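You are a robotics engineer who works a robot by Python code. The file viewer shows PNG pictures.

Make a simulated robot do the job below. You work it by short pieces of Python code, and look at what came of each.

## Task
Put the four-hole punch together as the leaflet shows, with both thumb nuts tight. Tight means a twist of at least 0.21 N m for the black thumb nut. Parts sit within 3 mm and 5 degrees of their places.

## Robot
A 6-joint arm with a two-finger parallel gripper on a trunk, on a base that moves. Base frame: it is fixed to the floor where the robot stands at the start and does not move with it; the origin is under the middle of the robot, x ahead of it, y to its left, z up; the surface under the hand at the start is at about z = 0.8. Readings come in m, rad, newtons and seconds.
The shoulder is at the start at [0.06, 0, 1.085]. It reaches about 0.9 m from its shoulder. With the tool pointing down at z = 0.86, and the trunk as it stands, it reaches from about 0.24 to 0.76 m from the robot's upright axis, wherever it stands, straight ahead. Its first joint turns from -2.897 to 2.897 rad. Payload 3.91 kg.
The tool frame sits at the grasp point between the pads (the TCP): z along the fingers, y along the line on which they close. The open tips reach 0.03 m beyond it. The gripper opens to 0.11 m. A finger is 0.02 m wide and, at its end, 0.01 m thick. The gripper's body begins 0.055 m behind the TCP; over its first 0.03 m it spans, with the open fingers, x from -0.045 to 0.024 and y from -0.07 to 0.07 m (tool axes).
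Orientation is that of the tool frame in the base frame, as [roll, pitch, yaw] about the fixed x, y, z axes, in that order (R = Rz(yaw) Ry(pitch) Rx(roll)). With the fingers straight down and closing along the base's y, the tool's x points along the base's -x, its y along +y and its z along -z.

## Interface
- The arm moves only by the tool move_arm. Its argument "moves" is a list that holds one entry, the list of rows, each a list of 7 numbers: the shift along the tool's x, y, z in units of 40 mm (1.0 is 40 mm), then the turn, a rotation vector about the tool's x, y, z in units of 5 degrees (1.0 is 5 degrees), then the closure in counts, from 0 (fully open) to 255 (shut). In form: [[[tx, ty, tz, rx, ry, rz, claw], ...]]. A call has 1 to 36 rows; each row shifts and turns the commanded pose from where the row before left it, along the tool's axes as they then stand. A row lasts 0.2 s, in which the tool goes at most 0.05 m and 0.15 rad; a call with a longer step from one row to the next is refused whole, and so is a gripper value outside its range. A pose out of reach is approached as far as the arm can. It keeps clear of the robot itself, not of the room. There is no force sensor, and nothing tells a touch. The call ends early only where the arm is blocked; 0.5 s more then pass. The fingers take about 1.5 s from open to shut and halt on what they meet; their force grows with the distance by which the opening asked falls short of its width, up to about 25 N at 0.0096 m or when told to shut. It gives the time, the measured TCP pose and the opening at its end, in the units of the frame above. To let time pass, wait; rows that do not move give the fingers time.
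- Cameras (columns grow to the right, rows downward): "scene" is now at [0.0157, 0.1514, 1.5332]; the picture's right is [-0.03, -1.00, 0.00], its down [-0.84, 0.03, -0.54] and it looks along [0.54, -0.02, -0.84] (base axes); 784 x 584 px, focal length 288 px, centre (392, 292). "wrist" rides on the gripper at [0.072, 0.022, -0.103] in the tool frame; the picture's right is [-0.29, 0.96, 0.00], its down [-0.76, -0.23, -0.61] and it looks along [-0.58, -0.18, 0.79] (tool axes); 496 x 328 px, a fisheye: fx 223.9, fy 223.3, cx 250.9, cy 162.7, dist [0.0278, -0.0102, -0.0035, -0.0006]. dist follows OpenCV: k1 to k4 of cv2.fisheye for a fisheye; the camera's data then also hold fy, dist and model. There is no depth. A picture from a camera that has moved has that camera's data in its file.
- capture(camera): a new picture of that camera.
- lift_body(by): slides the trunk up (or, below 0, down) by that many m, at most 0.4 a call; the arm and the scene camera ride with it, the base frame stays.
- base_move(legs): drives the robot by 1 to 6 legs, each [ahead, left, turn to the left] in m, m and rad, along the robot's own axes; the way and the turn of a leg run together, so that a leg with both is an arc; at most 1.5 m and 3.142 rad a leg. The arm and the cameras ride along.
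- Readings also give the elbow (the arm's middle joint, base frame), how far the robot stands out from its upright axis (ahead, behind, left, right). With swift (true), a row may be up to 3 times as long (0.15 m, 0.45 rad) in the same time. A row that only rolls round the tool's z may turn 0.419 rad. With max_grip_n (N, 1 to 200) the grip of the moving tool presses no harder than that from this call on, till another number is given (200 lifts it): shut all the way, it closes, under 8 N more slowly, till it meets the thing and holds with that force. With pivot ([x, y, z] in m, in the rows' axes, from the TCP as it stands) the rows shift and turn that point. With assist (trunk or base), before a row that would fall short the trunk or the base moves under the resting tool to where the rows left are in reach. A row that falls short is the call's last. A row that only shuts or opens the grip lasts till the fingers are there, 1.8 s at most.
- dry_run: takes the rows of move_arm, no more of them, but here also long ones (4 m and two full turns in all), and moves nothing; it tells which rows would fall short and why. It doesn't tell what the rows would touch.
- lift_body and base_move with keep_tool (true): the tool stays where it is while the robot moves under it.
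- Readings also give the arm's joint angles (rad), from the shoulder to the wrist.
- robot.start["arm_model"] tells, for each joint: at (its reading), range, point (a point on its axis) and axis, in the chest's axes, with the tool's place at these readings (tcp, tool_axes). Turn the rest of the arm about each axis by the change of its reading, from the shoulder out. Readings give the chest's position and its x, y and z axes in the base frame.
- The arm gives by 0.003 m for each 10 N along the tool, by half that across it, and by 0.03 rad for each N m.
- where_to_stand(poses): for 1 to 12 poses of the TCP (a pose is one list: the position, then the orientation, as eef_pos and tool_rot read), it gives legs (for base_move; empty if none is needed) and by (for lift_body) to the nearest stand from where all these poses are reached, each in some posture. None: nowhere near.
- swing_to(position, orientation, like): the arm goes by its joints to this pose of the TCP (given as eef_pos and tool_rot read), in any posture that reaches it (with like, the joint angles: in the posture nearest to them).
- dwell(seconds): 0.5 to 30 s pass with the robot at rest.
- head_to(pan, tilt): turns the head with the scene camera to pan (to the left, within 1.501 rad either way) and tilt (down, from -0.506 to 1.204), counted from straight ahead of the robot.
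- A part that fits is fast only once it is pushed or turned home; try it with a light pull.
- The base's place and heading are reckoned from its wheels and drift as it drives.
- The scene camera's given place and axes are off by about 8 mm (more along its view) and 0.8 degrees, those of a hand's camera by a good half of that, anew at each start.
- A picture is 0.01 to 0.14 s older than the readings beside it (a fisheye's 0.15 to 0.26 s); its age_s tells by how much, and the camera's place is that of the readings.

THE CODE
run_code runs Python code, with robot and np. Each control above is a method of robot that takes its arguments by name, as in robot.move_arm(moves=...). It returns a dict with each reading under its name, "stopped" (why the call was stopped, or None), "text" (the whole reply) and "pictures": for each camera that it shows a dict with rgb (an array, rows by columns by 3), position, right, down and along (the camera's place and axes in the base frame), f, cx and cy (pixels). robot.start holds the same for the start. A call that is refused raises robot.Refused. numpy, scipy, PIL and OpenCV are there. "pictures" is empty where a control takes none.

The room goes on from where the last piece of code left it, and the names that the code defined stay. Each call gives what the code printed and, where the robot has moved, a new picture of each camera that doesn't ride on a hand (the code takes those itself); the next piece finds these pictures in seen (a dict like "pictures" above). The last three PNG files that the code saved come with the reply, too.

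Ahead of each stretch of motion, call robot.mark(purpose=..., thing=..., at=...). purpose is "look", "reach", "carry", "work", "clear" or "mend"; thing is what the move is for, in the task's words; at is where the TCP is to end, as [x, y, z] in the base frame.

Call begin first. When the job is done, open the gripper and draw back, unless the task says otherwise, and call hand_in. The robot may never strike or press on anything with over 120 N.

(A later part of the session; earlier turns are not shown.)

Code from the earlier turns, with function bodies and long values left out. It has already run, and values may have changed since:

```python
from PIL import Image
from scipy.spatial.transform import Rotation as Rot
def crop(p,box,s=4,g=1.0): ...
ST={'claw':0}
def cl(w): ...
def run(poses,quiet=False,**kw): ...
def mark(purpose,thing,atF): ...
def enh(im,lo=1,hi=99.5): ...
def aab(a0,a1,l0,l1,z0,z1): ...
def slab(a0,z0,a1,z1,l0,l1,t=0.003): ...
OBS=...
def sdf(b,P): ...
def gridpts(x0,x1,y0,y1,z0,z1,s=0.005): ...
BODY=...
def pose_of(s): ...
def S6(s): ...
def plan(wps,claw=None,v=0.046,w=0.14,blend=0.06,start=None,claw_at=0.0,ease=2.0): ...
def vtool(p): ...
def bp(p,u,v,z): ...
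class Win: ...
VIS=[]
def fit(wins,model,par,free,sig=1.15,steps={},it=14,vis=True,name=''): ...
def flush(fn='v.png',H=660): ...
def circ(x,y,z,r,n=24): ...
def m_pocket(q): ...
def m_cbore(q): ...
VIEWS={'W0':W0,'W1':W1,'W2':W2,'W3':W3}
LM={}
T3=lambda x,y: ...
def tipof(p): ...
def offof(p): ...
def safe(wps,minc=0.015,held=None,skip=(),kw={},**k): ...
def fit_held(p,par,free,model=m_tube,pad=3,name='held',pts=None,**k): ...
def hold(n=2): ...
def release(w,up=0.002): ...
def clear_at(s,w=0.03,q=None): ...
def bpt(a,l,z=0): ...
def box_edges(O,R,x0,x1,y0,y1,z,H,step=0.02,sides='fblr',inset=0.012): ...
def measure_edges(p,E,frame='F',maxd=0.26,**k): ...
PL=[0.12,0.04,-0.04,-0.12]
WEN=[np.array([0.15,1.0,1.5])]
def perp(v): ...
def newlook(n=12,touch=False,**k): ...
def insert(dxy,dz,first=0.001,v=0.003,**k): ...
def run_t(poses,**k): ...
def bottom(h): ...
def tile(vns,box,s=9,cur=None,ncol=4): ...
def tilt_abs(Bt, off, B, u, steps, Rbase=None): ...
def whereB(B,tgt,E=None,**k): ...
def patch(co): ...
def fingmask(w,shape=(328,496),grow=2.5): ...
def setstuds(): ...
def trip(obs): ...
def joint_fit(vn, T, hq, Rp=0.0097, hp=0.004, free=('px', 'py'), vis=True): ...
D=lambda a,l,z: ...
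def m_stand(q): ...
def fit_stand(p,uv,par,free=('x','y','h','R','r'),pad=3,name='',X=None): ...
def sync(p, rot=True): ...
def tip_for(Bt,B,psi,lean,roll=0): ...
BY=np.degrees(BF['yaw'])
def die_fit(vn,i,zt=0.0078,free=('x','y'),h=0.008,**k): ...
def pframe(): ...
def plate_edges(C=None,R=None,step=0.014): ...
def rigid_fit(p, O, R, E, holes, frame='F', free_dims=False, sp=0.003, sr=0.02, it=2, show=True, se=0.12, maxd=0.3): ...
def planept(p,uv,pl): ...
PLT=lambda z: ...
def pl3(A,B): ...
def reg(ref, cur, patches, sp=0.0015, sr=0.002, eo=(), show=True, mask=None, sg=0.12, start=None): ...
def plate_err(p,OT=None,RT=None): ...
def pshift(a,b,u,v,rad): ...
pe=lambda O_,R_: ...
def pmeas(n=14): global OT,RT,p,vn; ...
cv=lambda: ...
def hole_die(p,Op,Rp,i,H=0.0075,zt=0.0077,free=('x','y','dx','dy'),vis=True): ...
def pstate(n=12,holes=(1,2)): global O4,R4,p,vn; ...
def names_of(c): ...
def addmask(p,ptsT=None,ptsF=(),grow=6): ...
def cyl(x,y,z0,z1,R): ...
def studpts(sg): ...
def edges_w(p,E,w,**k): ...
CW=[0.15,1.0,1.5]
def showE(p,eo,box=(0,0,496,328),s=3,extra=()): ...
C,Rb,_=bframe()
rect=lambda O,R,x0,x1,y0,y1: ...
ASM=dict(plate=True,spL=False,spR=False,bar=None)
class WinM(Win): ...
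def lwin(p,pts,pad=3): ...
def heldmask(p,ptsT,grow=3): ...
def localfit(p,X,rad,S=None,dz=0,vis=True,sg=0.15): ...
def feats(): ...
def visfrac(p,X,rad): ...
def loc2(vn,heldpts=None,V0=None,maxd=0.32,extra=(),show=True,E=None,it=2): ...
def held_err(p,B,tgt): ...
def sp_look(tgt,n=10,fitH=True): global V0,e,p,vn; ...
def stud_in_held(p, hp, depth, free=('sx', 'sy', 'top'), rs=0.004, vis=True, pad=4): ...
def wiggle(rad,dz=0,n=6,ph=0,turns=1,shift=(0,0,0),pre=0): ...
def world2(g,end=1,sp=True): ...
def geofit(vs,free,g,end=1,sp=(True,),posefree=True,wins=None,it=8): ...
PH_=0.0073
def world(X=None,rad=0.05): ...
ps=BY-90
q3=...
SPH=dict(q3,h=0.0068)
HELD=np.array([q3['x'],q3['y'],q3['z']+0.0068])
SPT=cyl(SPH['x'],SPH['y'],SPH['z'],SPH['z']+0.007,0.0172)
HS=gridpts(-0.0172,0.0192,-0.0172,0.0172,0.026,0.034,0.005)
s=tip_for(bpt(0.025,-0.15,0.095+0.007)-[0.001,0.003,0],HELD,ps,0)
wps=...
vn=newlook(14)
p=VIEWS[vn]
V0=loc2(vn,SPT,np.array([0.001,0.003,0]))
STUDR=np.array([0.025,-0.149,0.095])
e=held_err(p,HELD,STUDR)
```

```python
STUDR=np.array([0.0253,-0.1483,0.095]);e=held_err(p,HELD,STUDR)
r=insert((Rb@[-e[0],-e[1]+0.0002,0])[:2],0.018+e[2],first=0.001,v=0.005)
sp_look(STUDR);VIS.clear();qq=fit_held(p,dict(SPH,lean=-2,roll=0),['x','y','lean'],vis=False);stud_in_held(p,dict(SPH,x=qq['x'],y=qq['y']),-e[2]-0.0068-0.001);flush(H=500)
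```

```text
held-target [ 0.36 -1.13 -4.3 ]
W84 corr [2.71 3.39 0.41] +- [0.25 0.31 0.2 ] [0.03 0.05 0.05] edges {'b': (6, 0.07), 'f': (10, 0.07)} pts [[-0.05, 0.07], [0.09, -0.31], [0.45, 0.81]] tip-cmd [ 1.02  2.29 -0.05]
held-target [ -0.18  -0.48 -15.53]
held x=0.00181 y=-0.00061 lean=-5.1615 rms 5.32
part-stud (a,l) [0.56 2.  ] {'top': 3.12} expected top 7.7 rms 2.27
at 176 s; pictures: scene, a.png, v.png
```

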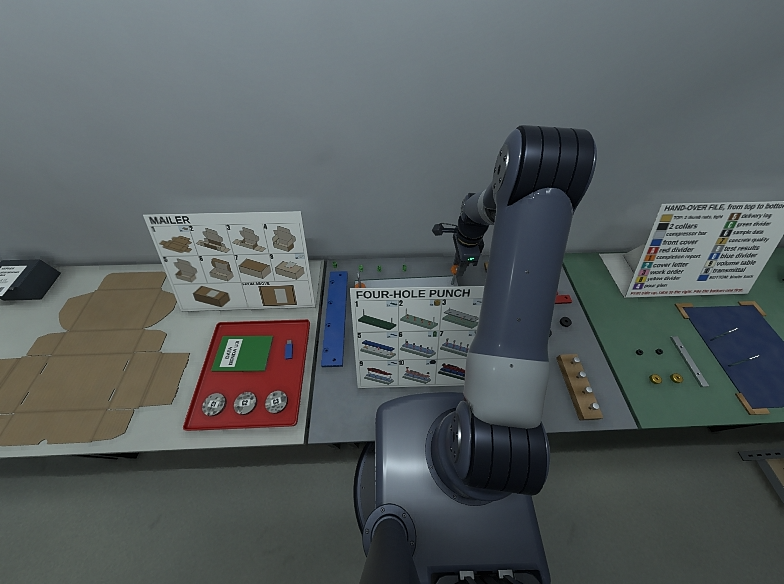

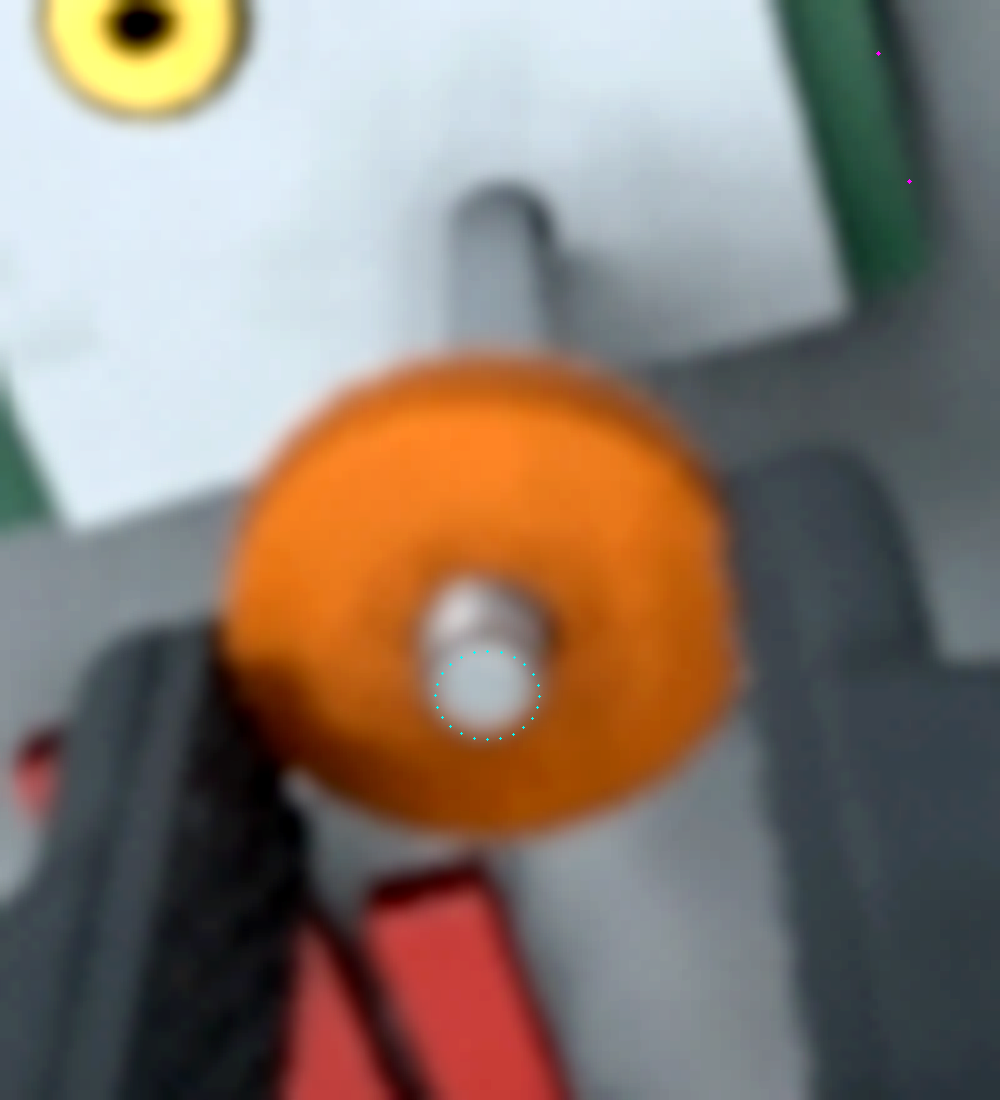

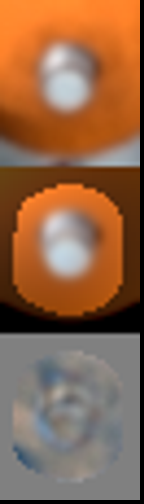

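```python
HELD=np.array([0.0024,-0.0005,SPH['z']+0.0068]);STUDR=np.array([0.0253,-0.1480,0.095]);e=held_err(p,HELD,STUDR)
Bw=ST['p']+ST['R']@HELD
s=S6(tip_for(Bw+Rb@[-e[0],-e[1],-0.019-e[2]],HELD,ps,-4.5));po,_=plan([s],w=0.04,ease=0);ST['s']=s
def spiral(s,rad,pre,dz,n=6,turns=1,ph=0):
    out=[];N=int(n*turns);s=s.copy()
    for i in range(N):
        th=ph+2*np.pi*i/n;t=s.copy();t[:3]+=[rad*np.cos(th),rad*np.sin(th),-pre*(i+1)/N];out.append((*pose_of(t),ST['claw']))
    s[2]-=pre;out.append((*pose_of(s),ST['claw']));s[2]-=dz;out.append((*pose_of(s),ST['claw']));return out+out[-1:],s
p2,s=spiral(s,0.0009,0.0035,0.002,turns=1.34);r=run(po+p2,quiet=True);ST['s']=s
sp_look(STUDR);qq=fit_held(p,dict(SPH,lean=-4,roll=0),['x','y','lean'],vis=False)
```

```text
held-target [ -0.23  -0.54 -15.53]
W85 corr [ 1.59  3.82 -0.41] +- [0.25 0.31 0.19] [0.04 0.07 0.14] edges {'b': (6, 0.05), 'f': (9, 0.08)} pts [[-0.04, 0.08], [0.09, -0.37], [0.44, 0.8]] tip-cmd [ 0.98  1.8  -0.14]
held-target [ -0.08  -0.5  -24.6 ]
held x=0.00175 y=-0.00041 lean=-5.7326 rms 7.95
at 179 s; pictures: scene, a.png
```

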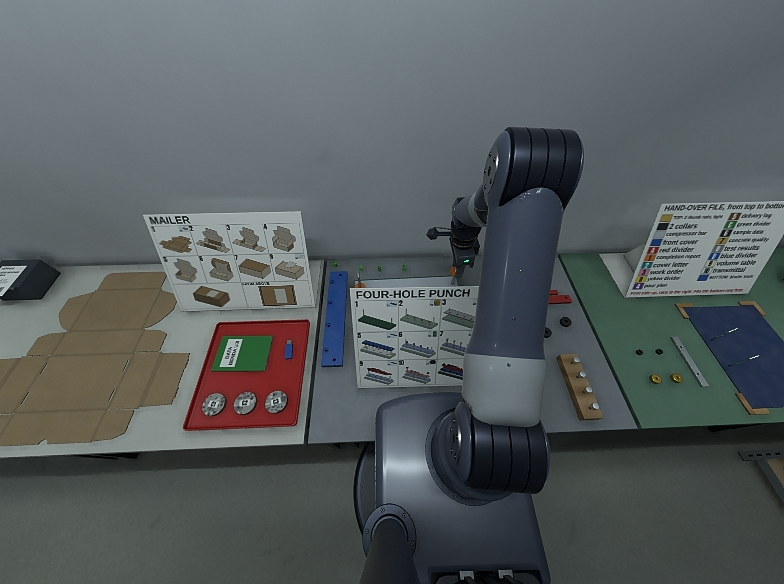

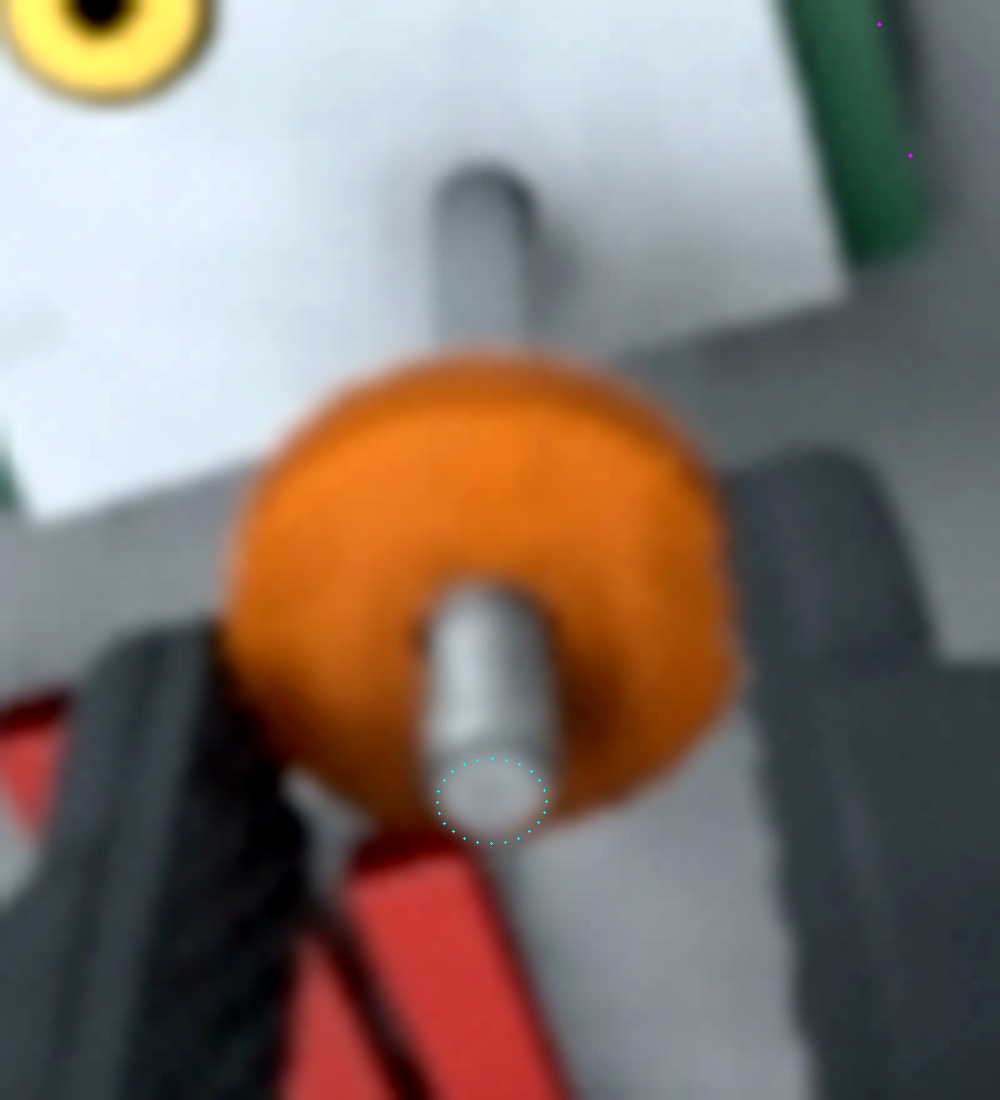

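```python
r=insert((Rb@[0.0,0.0004,0])[:2],0.095+e[2]-0.0092,first=0.004,v=0.009)
vn=newlook(8);p=VIEWS[vn];V0=loc2(vn,SPT,V0);e=held_err(p,HELD,STUDR);crop(p,(120,20,380,230),5,0.8).save('a.png')
if abs(offof(p)[2])<0.003:
    mark('clear','orange spacer',bpt(0.025,-0.15,0.15))
    r=release(0.046,up=0);run(hold(1),quiet=True)
    vn=newlook(8);p=VIEWS[vn];ASM['spR']=True;V0=loc2(vn,None,V0)
    X=bpt(0.025,-0.149,PH_+0.007);showE(p,p['eo'],(150,0,350,200),6,[circ(*X,0.017)]).save('b.png')
```

```text
W86 corr [2.28 3.84 1.37] +- [0.12 0.29 0.14] [0.07 0.03 0.05] edges {'b': (6, 0.05), 'f': (10, 0.05)} pts [[0.33, -0.18]] tip-cmd [0.58 1.11 1.63]
held-target [ -0.5   -0.78 -84.03]
W87 corr [ 2.31  3.98 -0.18] +- [0.12 0.29 0.14] [0.07 0.02 0.04] edges {'b': (5, 0.04), 'f': (10, 0.05)} pts [[0.33, -0.18]] tip-cmd [0.54 1.61 0.32]
at 181 s; pictures: scene, a.png, b.png
```

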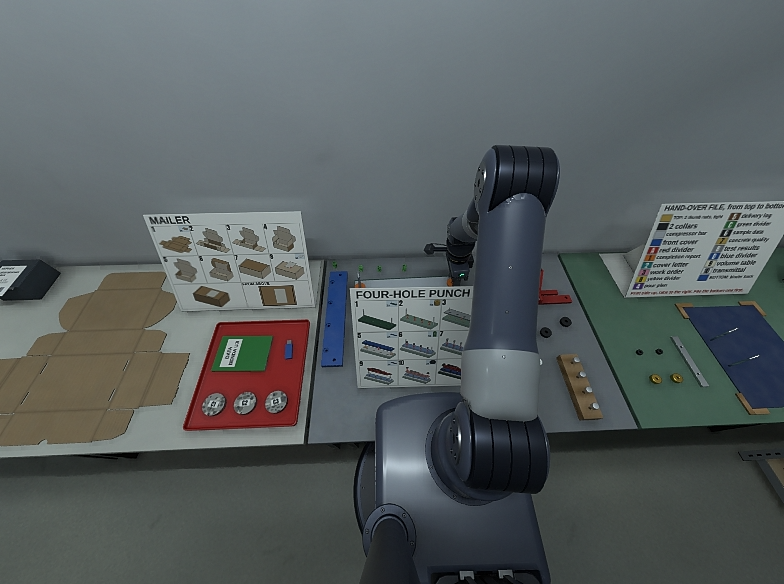

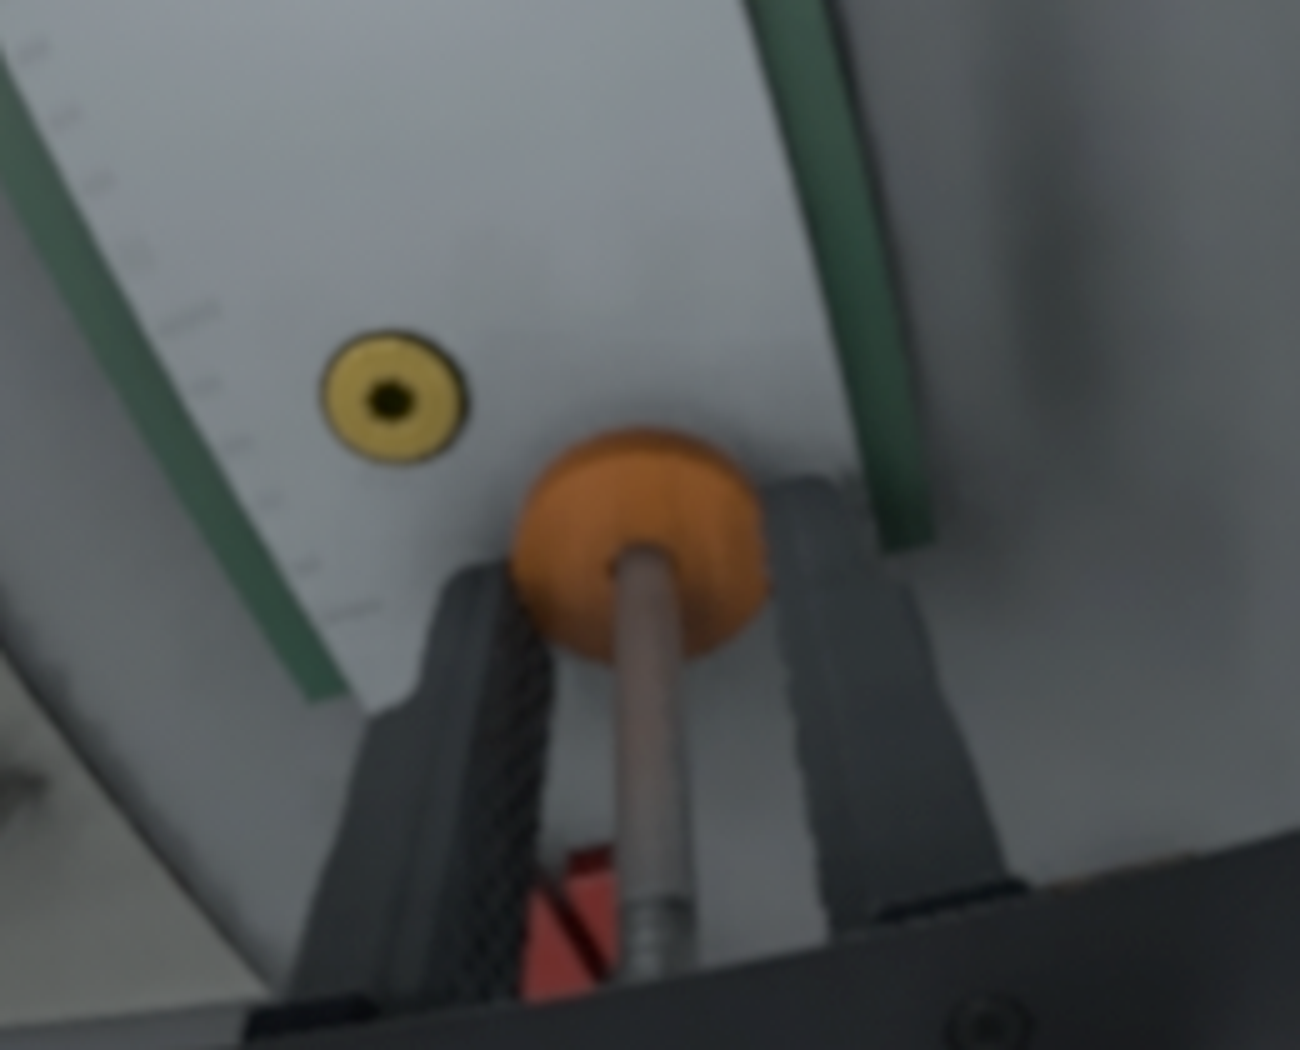

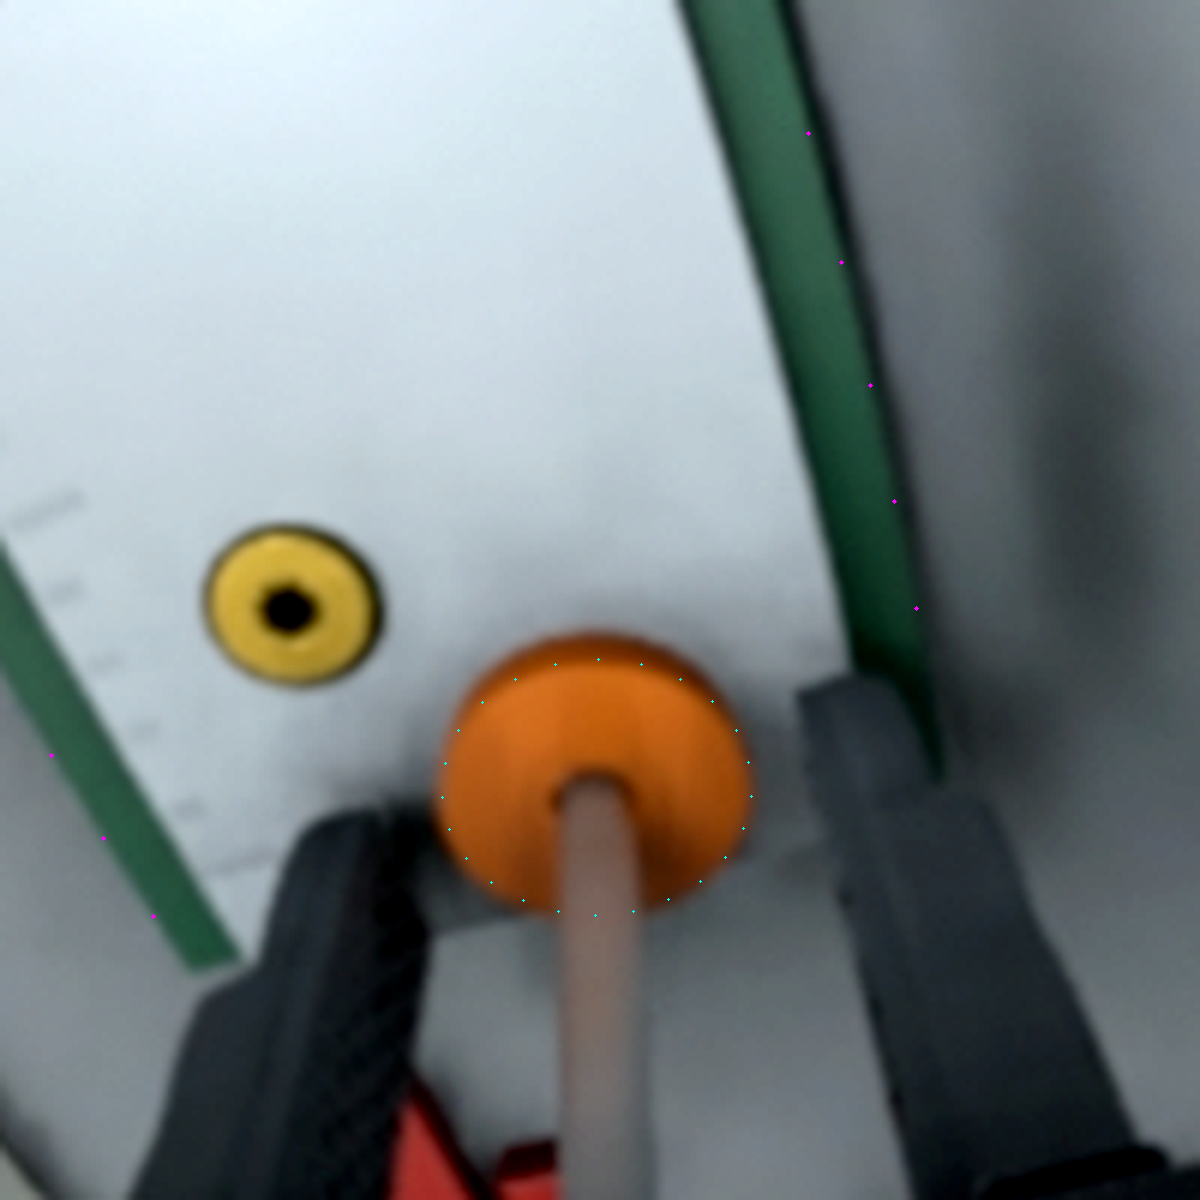

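```python
BB=dict(f=0.0115,b=0.048,L=0.167,H=0.015)
def bar_edges(O,R,step=0.014): return box_edges(O,R,-BB['f'],BB['b'],-BB['L'],BB['L'],0,BB['H'],step=step)
CBP=dict(h=0.003,R=0.0078,r=0.0033,H=0.015)
BHOLES=[((0,l,0),m_cbore,CBP) for l in PL]+[((0.025,0.15*sg,0),m_pocket,dict(h=0.015,R=0.0047)) for sg in (1,-1)]
RBar=Rot.from_euler('z',-89,degrees=True).as_matrix();OBar=(LM['bsN']+LM['bsF'])/2-RBar@[0.025,0,0]
WEN[0]=np.array(CW);VIS.clear()
for k in ('W69','W70'):
    v=VIEWS[k];addmask(v,cyl(0.0005,0,0.0235,0.0305,0.0172))
    O5,R5,dm=rigid_fit(v,OBar,RBar,bar_edges,BHOLES,free_dims=True,maxd=0.36,sr=0.005);print(Rot.from_matrix(R5).as_euler('xyz',degrees=True))
    eo=measure_edges(v,bar_edges(O5,R5),rng=0.003,maxd=0.36);print({nm:round(float(np.mean([e_['d'] for e_ in eo if e_['nm']==nm]))*1000,2) for nm in 'fblr' if any(e_['nm']==nm for e_ in eo)})
flush(H=400);OBar,RBar=O5,R5
v=VIEWS['W70'];X=OBar+RBar@[0,0.12,0];q=fit([Win(v,circ(*X,0.008),pad=3)],m_cbore,dict(CBP,x=X[0],y=X[1],z=X[2]),['x','y','R','r','h'],vis=False)
X=OBar+RBar@[0,0.04,0];q=fit([Win(v,circ(*X,0.008),pad=3)],m_cbore,dict(CBP,x=X[0],y=X[1],z=X[2]),['x','y','R','r','h'],vis=False)
print(OBS['mailer'])
```

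```text
O [0.5757 0.2741 0.8126] +- [0.11 0.16 0.14] rot +- [0.09 0.25 0.03] dims [-0.09  0.48] edges {'b': (14, 0.08), 'f': (22, 0.06), 'l': (5, 0.07), 'r': (5, 0.1)} holes [-0.87  0.1  -0.14  0.02  0.19  0.09  0.53 -0.21 -1.15 -0.07  1.04 -0.56] [np.float64(7.67), np.float64(7.65), np.float64(7.85), np.float64(8.6), np.float64(4.11), np.float64(4.12)]
[ -0.0324   0.1861 -88.7306]
{'f': -0.1, 'b': 0.49, 'l': -0.1, 'r': -0.13}
O [0.5746 0.2749 0.8124] +- [0.09 0.11 0.18] rot +- [0.1  0.28 0.02] dims [-0.25  0.4 ] edges {'b': (23, 0.14), 'f': (23, 0.18), 'l': (5, 0.08)} holes [-0.9   0.24 -0.39  0.16 -0.04 -0.02  0.05 -0.06 -1.47 -0.    0.2  -0.27] [np.float64(8.32), np.float64(7.9), np.float64(7.96), np.float64(7.7), np.float64(4.76), np.float64(3.66)]
[ -0.1383  -0.152  -88.7782]
{'f': -0.28, 'b': 0.38, 'l': -0.1}
 x=0.6956 y=0.2777 R=0.00809 r=0.00348 h=0.00296 rms 1.17
 x=0.6151 y=0.2758 R=0.00785 r=0.00342 h=0.00252 rms 1.49
(array([0.655 , 0.5325, 0.9375]), array([0.1548, 0.2175, 0.003 ]), array([[ 0.5169,  0.    , -0.8561],
       [ 0.    ,  1.    ,  0.    ],
       [ 0.8561,  0.    ,  0.5169]]))
at 181 s; pictures: v.png
```

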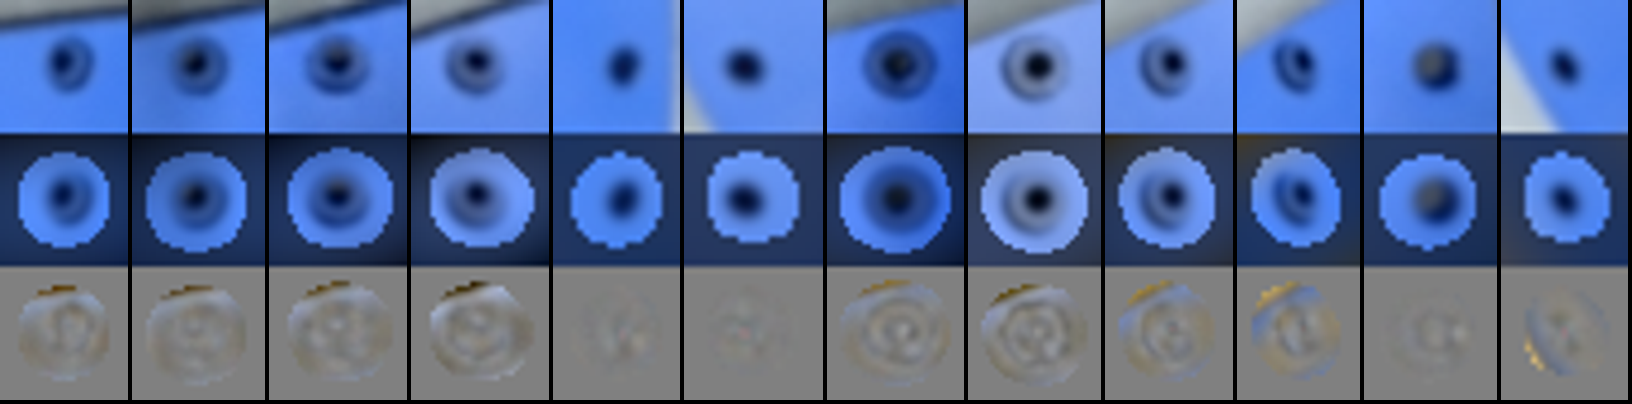

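```python
BB.update(L=0.165,f=0.0113);OBar=OBar+[0,0,0.003]
for k in ('W69','W70'):
    v=VIEWS[k];O5,R5,dm=rigid_fit(v,OBar,RBar,lambda O,R:[e_ for e_ in bar_edges(O,R) if e_[0] in 'fb'],BHOLES,free_dims=True,maxd=0.36,sr=0.005);print(Rot.from_matrix(R5).as_euler('xyz',degrees=True))
    eo=measure_edges(v,bar_edges(O5,R5),rng=0.003,maxd=0.36);print({nm:round(float(np.mean([e_['d'] for e_ in eo if e_['nm']==nm]))*1000,2) for nm in 'fblr' if any(e_['nm']==nm for e_ in eo)})
VIS.clear();OBar,RBar=O5,R5
G=OBar+RBar@[0.0183,0,0];print(G,OBS['prop'],OBS['leaflet'])
clear_at((G[0],G[1],0.8025,1.25,0,0),0.075);clear_at((G[0],G[1],0.8025,1.25,-6,0),0.075)
HB=gridpts(-0.166,0.166,-0.03,0.03,0.016,0.032,0.008)
best={}
for z in (0.935,0.96,0.99):
    row=[]
    for th in (0,15,30,45,60,75,90):
        b_=(-1,)
        for a_ in np.arange(0.58,0.70,0.01):
            for l_ in np.arange(0.03,0.27,0.02):
                P_,Q_=pose_of(S6((a_,l_,z,th)));X=P_+HB[::3]@Q_.T;d=min(sdf(OBS[o],X).min() for o in ('leaflet','prop','wall','mailer','studL','studR'))
                if d>b_[0]: b_=(d,a_,l_)
        row.append(np.round(b_,3).tolist())
    print(z,row)
```

```text
O [0.5755 0.2749 0.8151] +- [0.12 0.13 0.26] rot +- [0.11 0.3  0.04] dims [-0.06 -0.25] edges {'b': (14, 0.08), 'f': (23, 0.05)} holes [ 0.02 -0.01  0.19  0.05 -0.04  0.07 -0.19  0.05 -0.1  -0.1   0.11 -0.1 ] [np.float64(7.92), np.float64(7.81), np.float64(7.71), np.float64(8.64), np.float64(4.08), np.float64(4.13)]
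[ -0.0343  -0.6051 -88.7378]
{'f': -0.06, 'b': -0.25, 'l': 0.07, 'r': 0.25}
O [0.5756 0.275  0.8144] +- [0.08 0.1  0.23] rot +- [0.09 0.29 0.02] dims [-0.12 -0.13] edges {'b': (23, 0.09), 'f': (23, 0.14)} holes [ 0.04 -0.08 -0.12  0.09 -0.05  0.02  0.01  0.05  0.04 -0.01  0.16 -0.09] [np.float64(8.33), np.float64(7.99), np.float64(7.89), np.float64(7.68), np.float64(4.71), np.float64(3.63)]
[  0.2178  -0.4341 -88.7296]
{'f': -0.12, 'b': -0.14, 'l': 0.14}
[0.576  0.2567 0.8145] (array([ 0.504 , -0.0335,  0.916 ]), array([0.1096, 0.1285, 0.003 ]), array([[-0.2554,  0.    , -0.9668],
       [ 0.    ,  1.    ,  0.    ],
       [ 0.9668,  0.    , -0.2554]])) (array([ 0.427 , -0.036 ,  0.9335]), array([0.1515, 0.215 , 0.003 ]), array([[ 0.5082,  0.    , -0.8613],
       [ 0.    ,  1.    ,  0.    ],
       [ 0.8613,  0.    ,  0.5082]]))
[0.576 0.257 0.802 1.25  0.    0.   ] ik 0.0000 q [-0.67  1.15  1.32  0.    0.67  0.64] body/mailer 1, fing/mailer 5, fing/mailerfoot 11
[ 0.576  0.257  0.802  1.25  -6.     0.   ] ik 0.0000 q [-0.7   1.13  1.4  -0.13  0.54  0.78] fing/mailer 6, fing/mailerfoot 11, body/mailer 11
0.935 [[0.035, 0.58, 0.25], [0.022, 0.62, 0.23], [0.022, 0.62, 0.23], [0.018, 0.65, 0.21], [0.041, 0.66, 0.03], [0.025, 0.69, 0.07], [0.046, 0.58, 0.03]]
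0.96 [[0.035, 0.6, 0.25], [0.018, 0.62, 0.25], [0.018, 0.63, 0.23], [0.021, 0.65, 0.21], [0.044, 0.65, 0.03], [0.047, 0.69, 0.07], [0.058, 0.59, 0.05]]
0.99 [[0.035, 0.59, 0.25], [0.012, 0.63, 0.25], [0.011, 0.64, 0.19], [0.021, 0.65, 0.03], [0.051, 0.65, 0.03], [0.073, 0.66, 0.03], [0.079, 0.6, 0.05]]
at 181 s; pictures: none, as the robot has not moved
```

```python
a=np.vstack([np.asarray(enh(crop(VIEWS['W69'],(280,0,496,70),7,0.8))),np.asarray(enh(crop(VIEWS['W70'],(120,0,336,70),7,0.8)))]);Image.fromarray(a).save('a.png')
for k,uv in (('W69',(918,100)),('W70',(516,27))): print(k,[bp(VIEWS[k],*T3(*uv),z) for z in (0.801,0.804)])
MP=(np.array([0.575,0,0.805]),np.array([-0.8561,0,0.5169]))
for uv in ((1100,102),(1250,120),(1430,160)): print(planept(VIEWS['W69'],np.array(T3(*uv)),MP))
print(BODY.min(0),BODY.max(0),OBS['mailerfoot'])
```

```text
W69 [array([0.6079, 0.3219, 0.801 ]), array([0.6073, 0.3223, 0.804 ])]
W70 [array([0.6045, 0.3264, 0.801 ]), array([0.6054, 0.326 , 0.804 ])]
[0.6351 0.3288 0.9046]
[0.6571 0.329  0.941 ]
[0.68   0.33   0.9789]
[-0.045 -0.07  -0.125] [ 0.03   0.07  -0.055] (array([0.6775, 0.5325, 0.8065]), array([0.1025, 0.2175, 0.0065]), array([[1., 0., 0.],
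       [0., 1., 0.],
       [0., 0., 1.]]))
at 181 s; pictures: a.png
```

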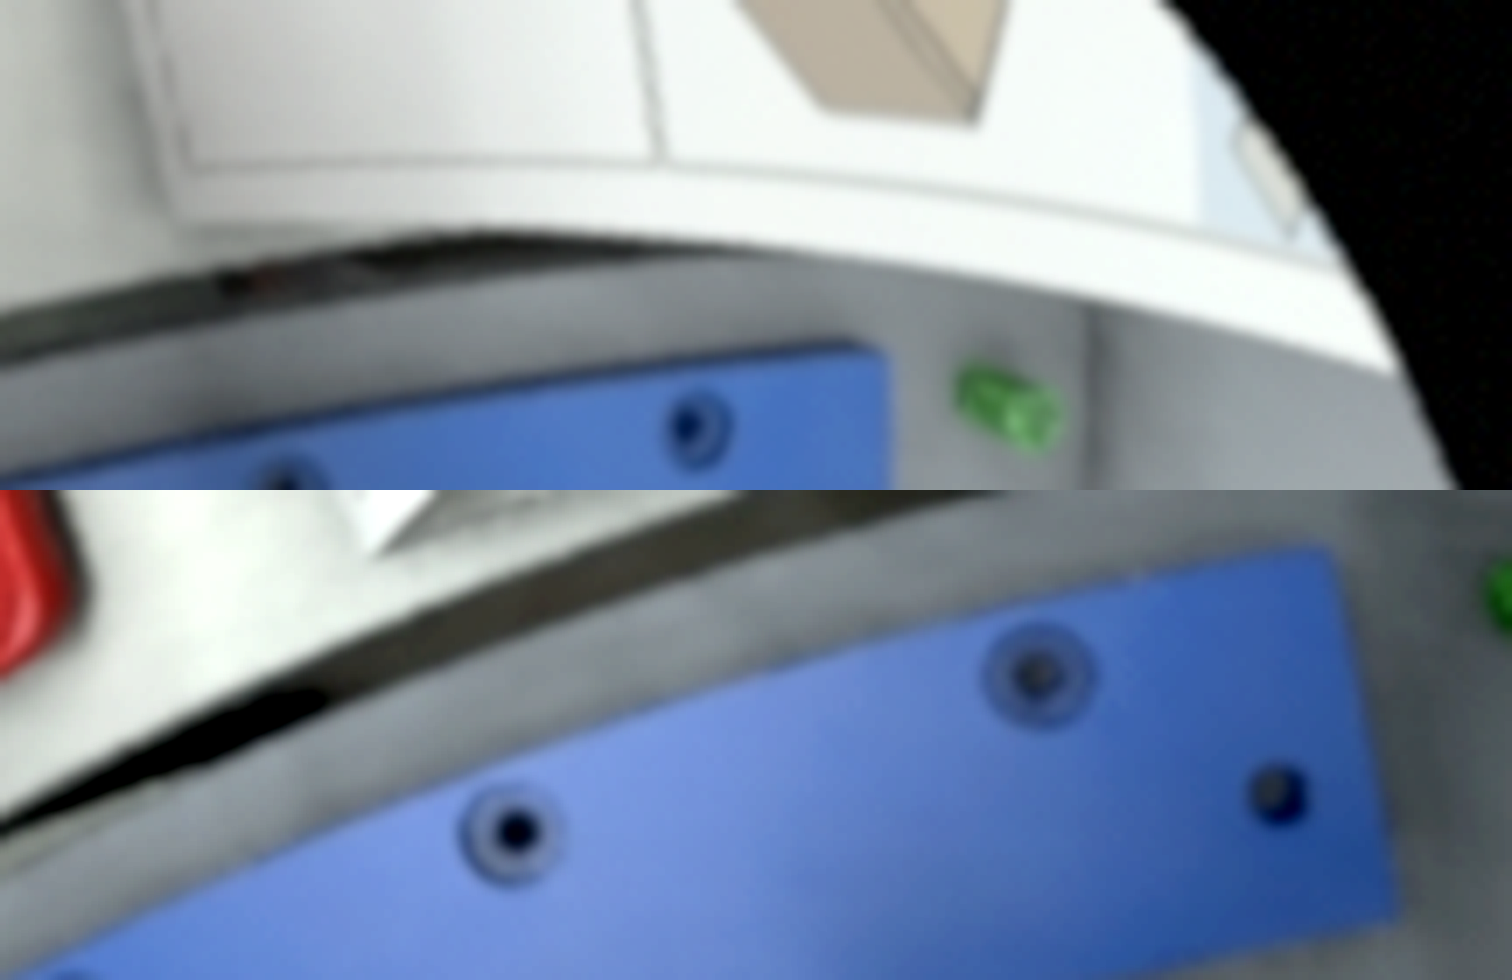

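```python
OBS['mailer']=slab(0.602,0.803,0.757,1.066,0.322,0.75);OBS['mailerfoot']=aab(0.602,0.80,0.322,0.75,0.80,0.813)
s0=ST['s'].copy()
wps=[(s0[0],s0[1],0.975,ps,-4.5,0),(0.655,0.08,0.975,-50,0,0),(0.60,0.235,0.96,-3,0,0),(G[0],G[1],0.90,1.25,0,0),(G[0],G[1],0.842,1.25,0,0)]
mark('reach','blue guide bar',(G[0],G[1],0.8325))
r=safe(wps,minc=0.012,blend=[0.035,0.06,0.04,0.03],claw=cl(0.076),claw_at=0.3);run(hold(1),quiet=True)
vn=newlook(10);p=VIEWS[vn];VIS.clear();addmask(p);WEN[0]=np.array(CW)
fb=lambda O,R:[e_ for e_ in bar_edges(O,R) if e_[0] in 'fb']
O5,R5,dm=rigid_fit(p,OBar-[0.001,0.002,0],RBar,fb,BHOLES,free_dims=True,sr=0.005);print(Rot.from_matrix(R5).as_euler('xyz',degrees=True),tipof(p),offof(p));flush(H=400)
crop(p,(0,0,496,328),3,0.8).save('a.png')
```

```text
rows 18 ik 0.0000 lim 1.00 fing/studR 18@1, body/studR 20@0, fing/tray 32@17, fing/mailer 36@17
t 185.5 meas [0.5752 0.2581 0.8714] err mm [-0.7  1.5 -0.6] rot err [-0.1   0.28  0.22] open 0.0757 q [-0.668, 1.063, 0.0, 1.351, 0.002, 0.731, 0.641]
O [0.5758 0.2733 0.8166] +- [0.08 0.17 0.39] rot +- [0.1  0.29 0.03] dims [-0.34 -0.38] edges {'b': (15, 0.07), 'f': (13, 0.11)} holes [ 0.07 -0.02 -0.05  0.02] [np.float64(7.48), np.float64(7.93)]
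[ -0.0237  -0.4293 -88.9782] [0.5737 0.2566 0.8417] [-0.0022 -0.0001 -0.0003]
at 186 s; pictures: scene, v.png, a.png
```

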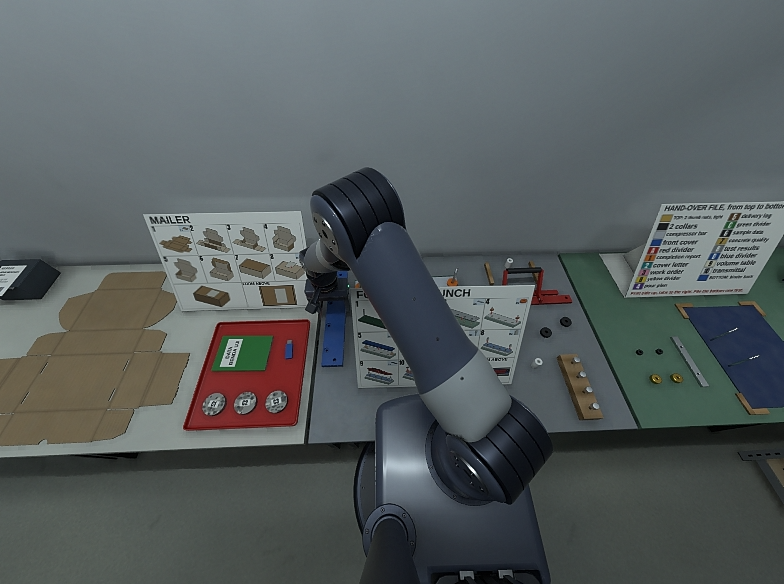

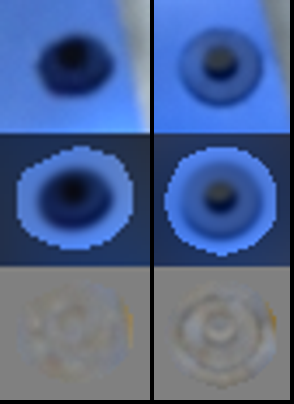

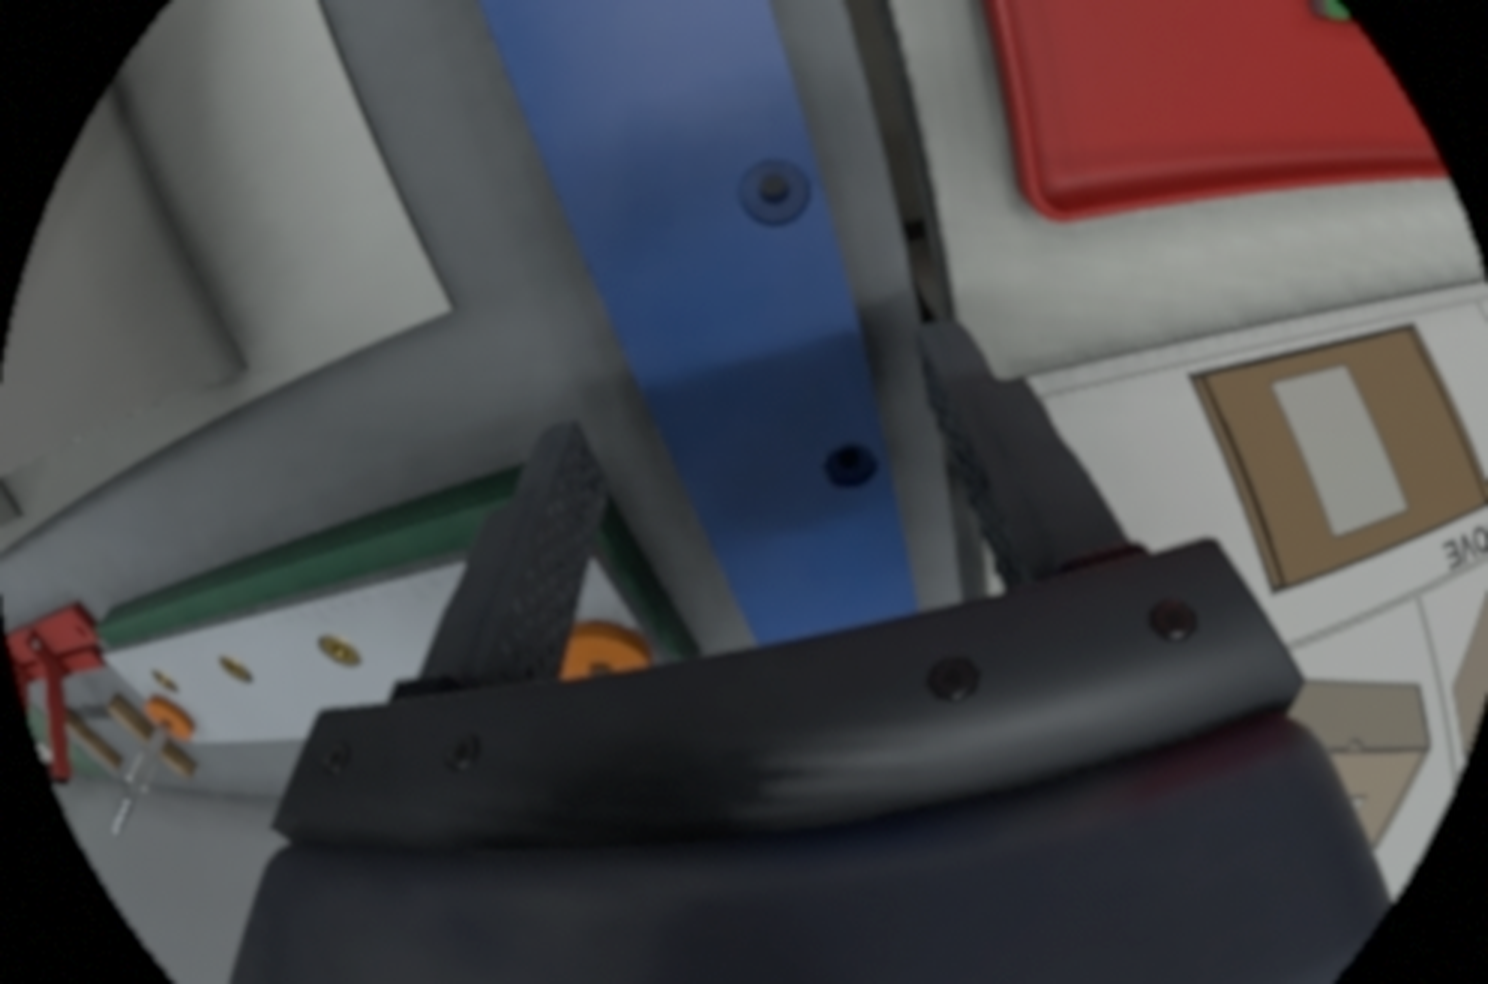

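```python
G=O5+R5@[0.0183,0,0];tg=np.r_[G[:2],O5[2]-0.012]-offof(p)
r=safe([(*tg,1.15,0,0)],minc=0.005,v=0.018);run(hold(1),quiet=True)
vn=newlook(8);p=VIEWS[vn];addmask(p);O6,R6,dm=rigid_fit(p,O5,R5,fb,BHOLES,free_dims=True,sr=0.005);P,Q=vtool(p);OT=Q.T@(O6-P);RT=Q.T@R6
print('in tool',OT*1000,Rot.from_matrix(RT).as_euler('xyz',degrees=True))
if abs(OT[0])<0.002 and abs(OT[1]-0.0183)<0.003 and 0.0145<OT[2]<0.021:
    r=run([(ST['p'],ST['R'],255)],max_grip_n=200);run(hold(1),quiet=True)
    vn=newlook(12);p=VIEWS[vn];addmask(p);VIS.clear();OT,RT,dm=rigid_fit(p,OT,RT,fb,BHOLES,frame='T',free_dims=True,sr=0.004);print('in tool',OT*1000,Rot.from_matrix(RT).as_euler('xyz',degrees=True));flush(H=500);GRIPV=vn
crop(p,(0,0,496,328),3,0.8).save('a.png')
```

```text
rows 4 ik 0.0000 lim 0.91 fing/mailer 22@3, fore/leaflet 23@3, fing/mailerfoot 24@3, body/mailer 24@3
t 187.0 meas [0.5782 0.2543 0.8367] err mm [-0.2 -0.8  1.7] rot err [-0.1   0.28  0.32] open 0.0757 q [-0.656, 1.141, 0.0, 1.326, 0.002, 0.675, 0.63]
O [0.5757 0.2741 0.8165] +- [0.07 0.14 0.28] rot +- [0.1  0.29 0.03] dims [-0.31 -0.27] edges {'b': (11, 0.17), 'f': (9, 0.08)} holes [-0.03  0.01  0.03 -0.01] [np.float64(7.63), np.float64(7.8)]
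in tool [ 0.7055 20.9203 20.387 ] [-179.8305    0.4493  -89.7645]
t 188.3 meas [0.5775 0.2539 0.8374] err mm [-0.9 -1.2  2.4] rot err [-0.1   0.28  0.32] open 0.0588 q [-0.658, 1.141, 0.0, 1.325, 0.002, 0.677, 0.632]
O [0.0006 0.0181 0.0205] +- [0.07 0.15 0.31] rot +- [0.15 0.23 0.06] dims [-0.4  -0.41] edges {'b': (9, 0.02), 'f': (4, 0.05)} holes [-0.07  0.02  0.05 -0.01] [np.float64(7.68), np.float64(7.83)]
in tool [ 0.5917 18.1334 20.478 ] [-179.8947    0.4464  -89.9235]
at 189 s; pictures: scene, v.png, a.png
```

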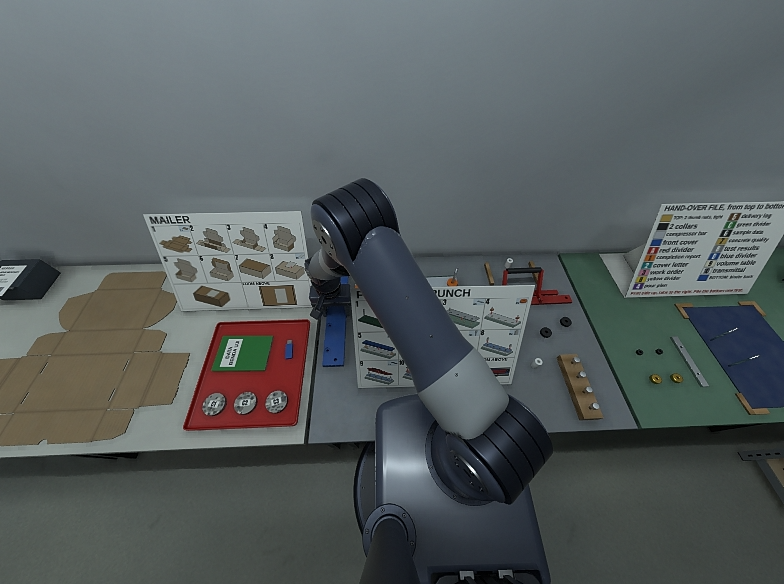

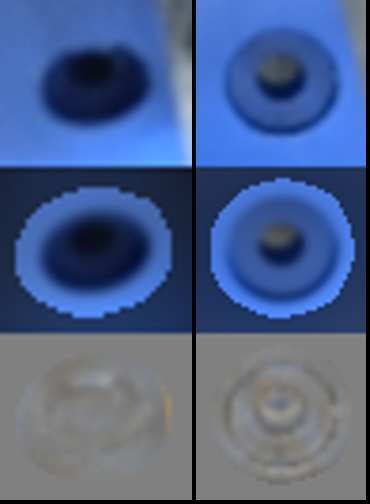

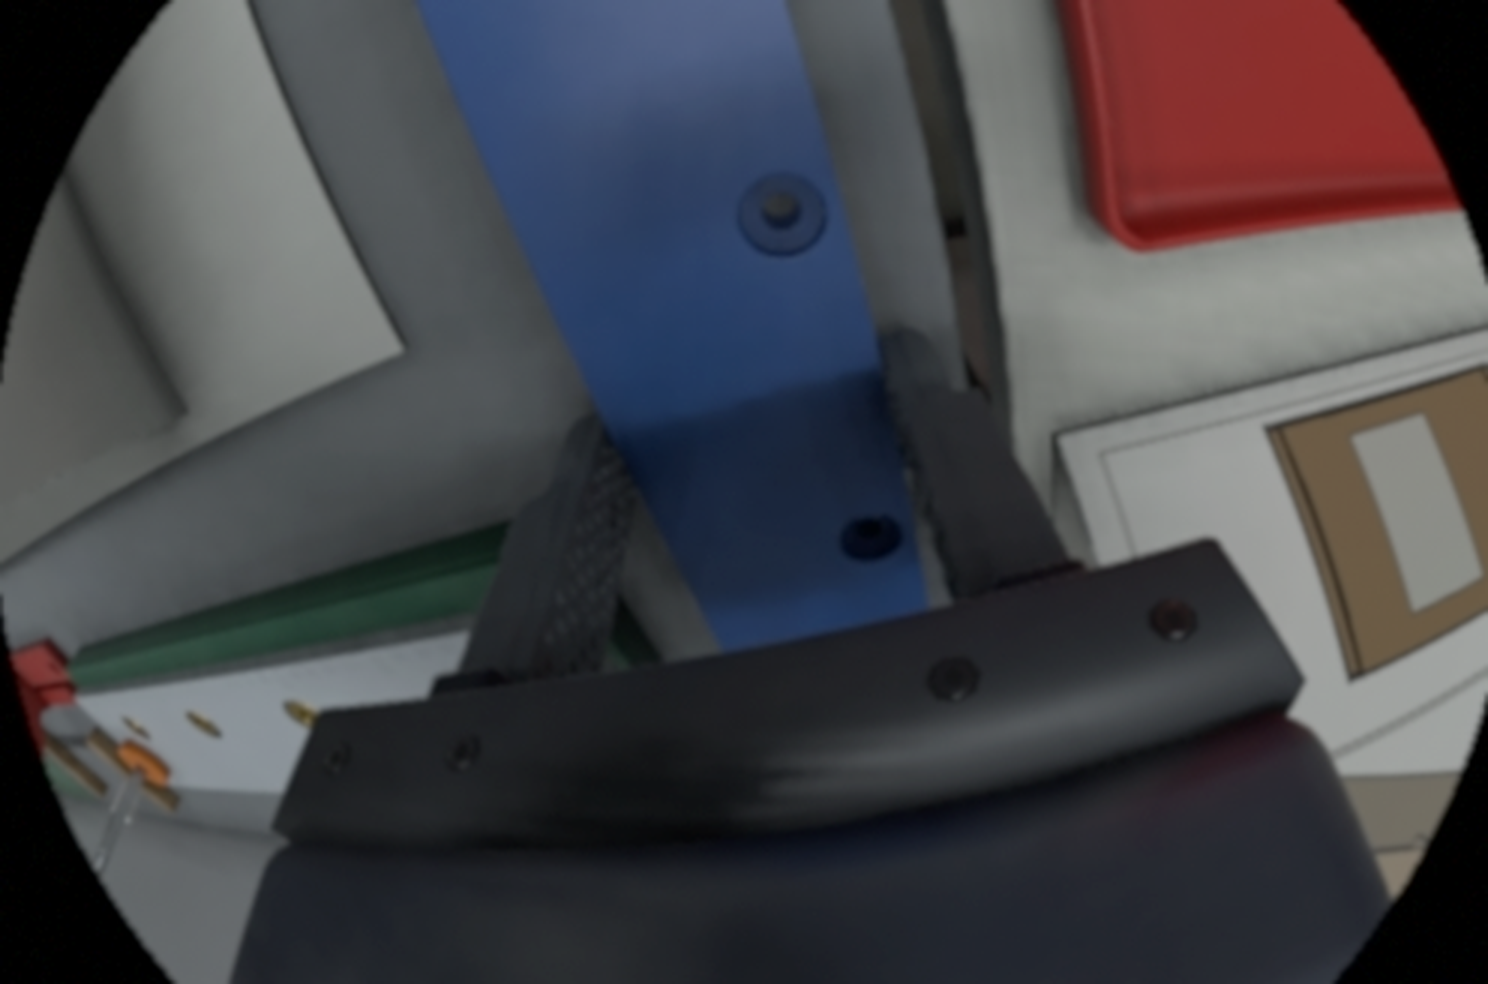

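```python
BB.update(f=0.0109,b=0.0476);OTB,RTB=OT.copy(),RT.copy()
HB=gridpts(-0.166,0.166,-0.03,0.03,0.02,0.036,0.008);BPT=np.array([OTB+RTB@[x_,y_,z_] for x_ in (-0.011,0.048) for y_ in np.arange(-0.16,0.17,0.02) for z_ in (0,-0.015)])
mark('carry','blue guide bar',bpt(0.0183,0,0.05))
s=ST['s'].copy();s[2]+=0.035
r=safe([s],minc=0.005,v=0.018,held=HB);run(hold(1),quiet=True)
vn=newlook(8);p=VIEWS[vn];addmask(p);OT,RT,dm=rigid_fit(p,OTB,RTB,fb,BHOLES,frame='T',sr=0.01);VIS.clear();print('in tool',OT*1000,Rot.from_matrix(RT).as_euler('xyz',degrees=True))
assert np.linalg.norm(OT-OTB)<0.0015 and np.degrees(Rot.from_matrix(RT@RTB.T).magnitude())<1.5
pb=BY+90;T=bpt(0.0183+0.03,0,0.095+0.022)
wps=[(s[0],s[1]-0.003,1.125,1.2,0,0),(0.595,0.19,1.125,25,0,0),(0.675,0.04,1.115,pb-8,0,0),(T[0],T[1],1.02,pb,0,0),(*T,pb,0,0)]
r=safe(wps,minc=0.013,held=HB,v=0.038,w=0.12,blend=0.04);run(hold(1),quiet=True)
vn=newlook(16);p=VIEWS[vn];addmask(p);OT,RT,dm=rigid_fit(p,OTB,RTB,fb,BHOLES,frame='T',sr=0.01);print('in tool',OT*1000,Rot.from_matrix(RT).as_euler('xyz',degrees=True));flush(H=400)
crop(p,(0,0,496,328),3,0.8).save('a.png')
```

```text
rows 4 ik 0.0000 lim 0.92 fore/leaflet 25@0, body/mailer 27@0, fing/mailer 30@0, fing/mailerfoot 31@0
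t 189.9 meas [0.5765 0.2534 0.8714] err mm [-1.9 -1.8  1.4] rot err [0.2  0.29 0.26] open 0.0588 q [-0.656, 1.061, 0.0, 1.354, 0.007, 0.726, 0.627]
O [0.0007 0.0182 0.0205] +- [0.06 0.12 0.22] rot +- [0.13 0.36 0.05] dims [-0.  0.] edges {'b': (8, 0.04), 'f': (4, 0.08)} holes [-0.13  0.03  0.05 -0.02] [np.float64(7.65), np.float64(7.91)]
in tool [ 0.6624 18.1554 20.5297] [-179.6907    0.6485  -89.9579]
rows 25 ik 0.0000 lim 0.67 held/studL 16@24, held/studR 16@24, held/mailer 36@4, held/tray 41@0
t 195.6 meas [0.693  0.0312 0.9661] err mm [ 1.1 -0.4 -0.7] rot err [ 0.05  0.27 -0.28] open 0.0588 q [-0.166, 0.901, 0.0, 1.3, 0.002, 0.942, -1.447]
O [0.0006 0.0181 0.0212] +- [0.07 0.13 0.24] rot +- [0.15 0.39 0.06] dims [-0. -0.] edges {'b': (9, 0.11), 'f': (3, 0.28)} holes [-0.1  -0.04 -0.2   0.09] [np.float64(8.03), np.float64(8.29)]
in tool [ 0.6464 18.103  21.1649] [-179.5419    0.696   -90.0406]
at 196 s; pictures: scene, v.png, a.png
```

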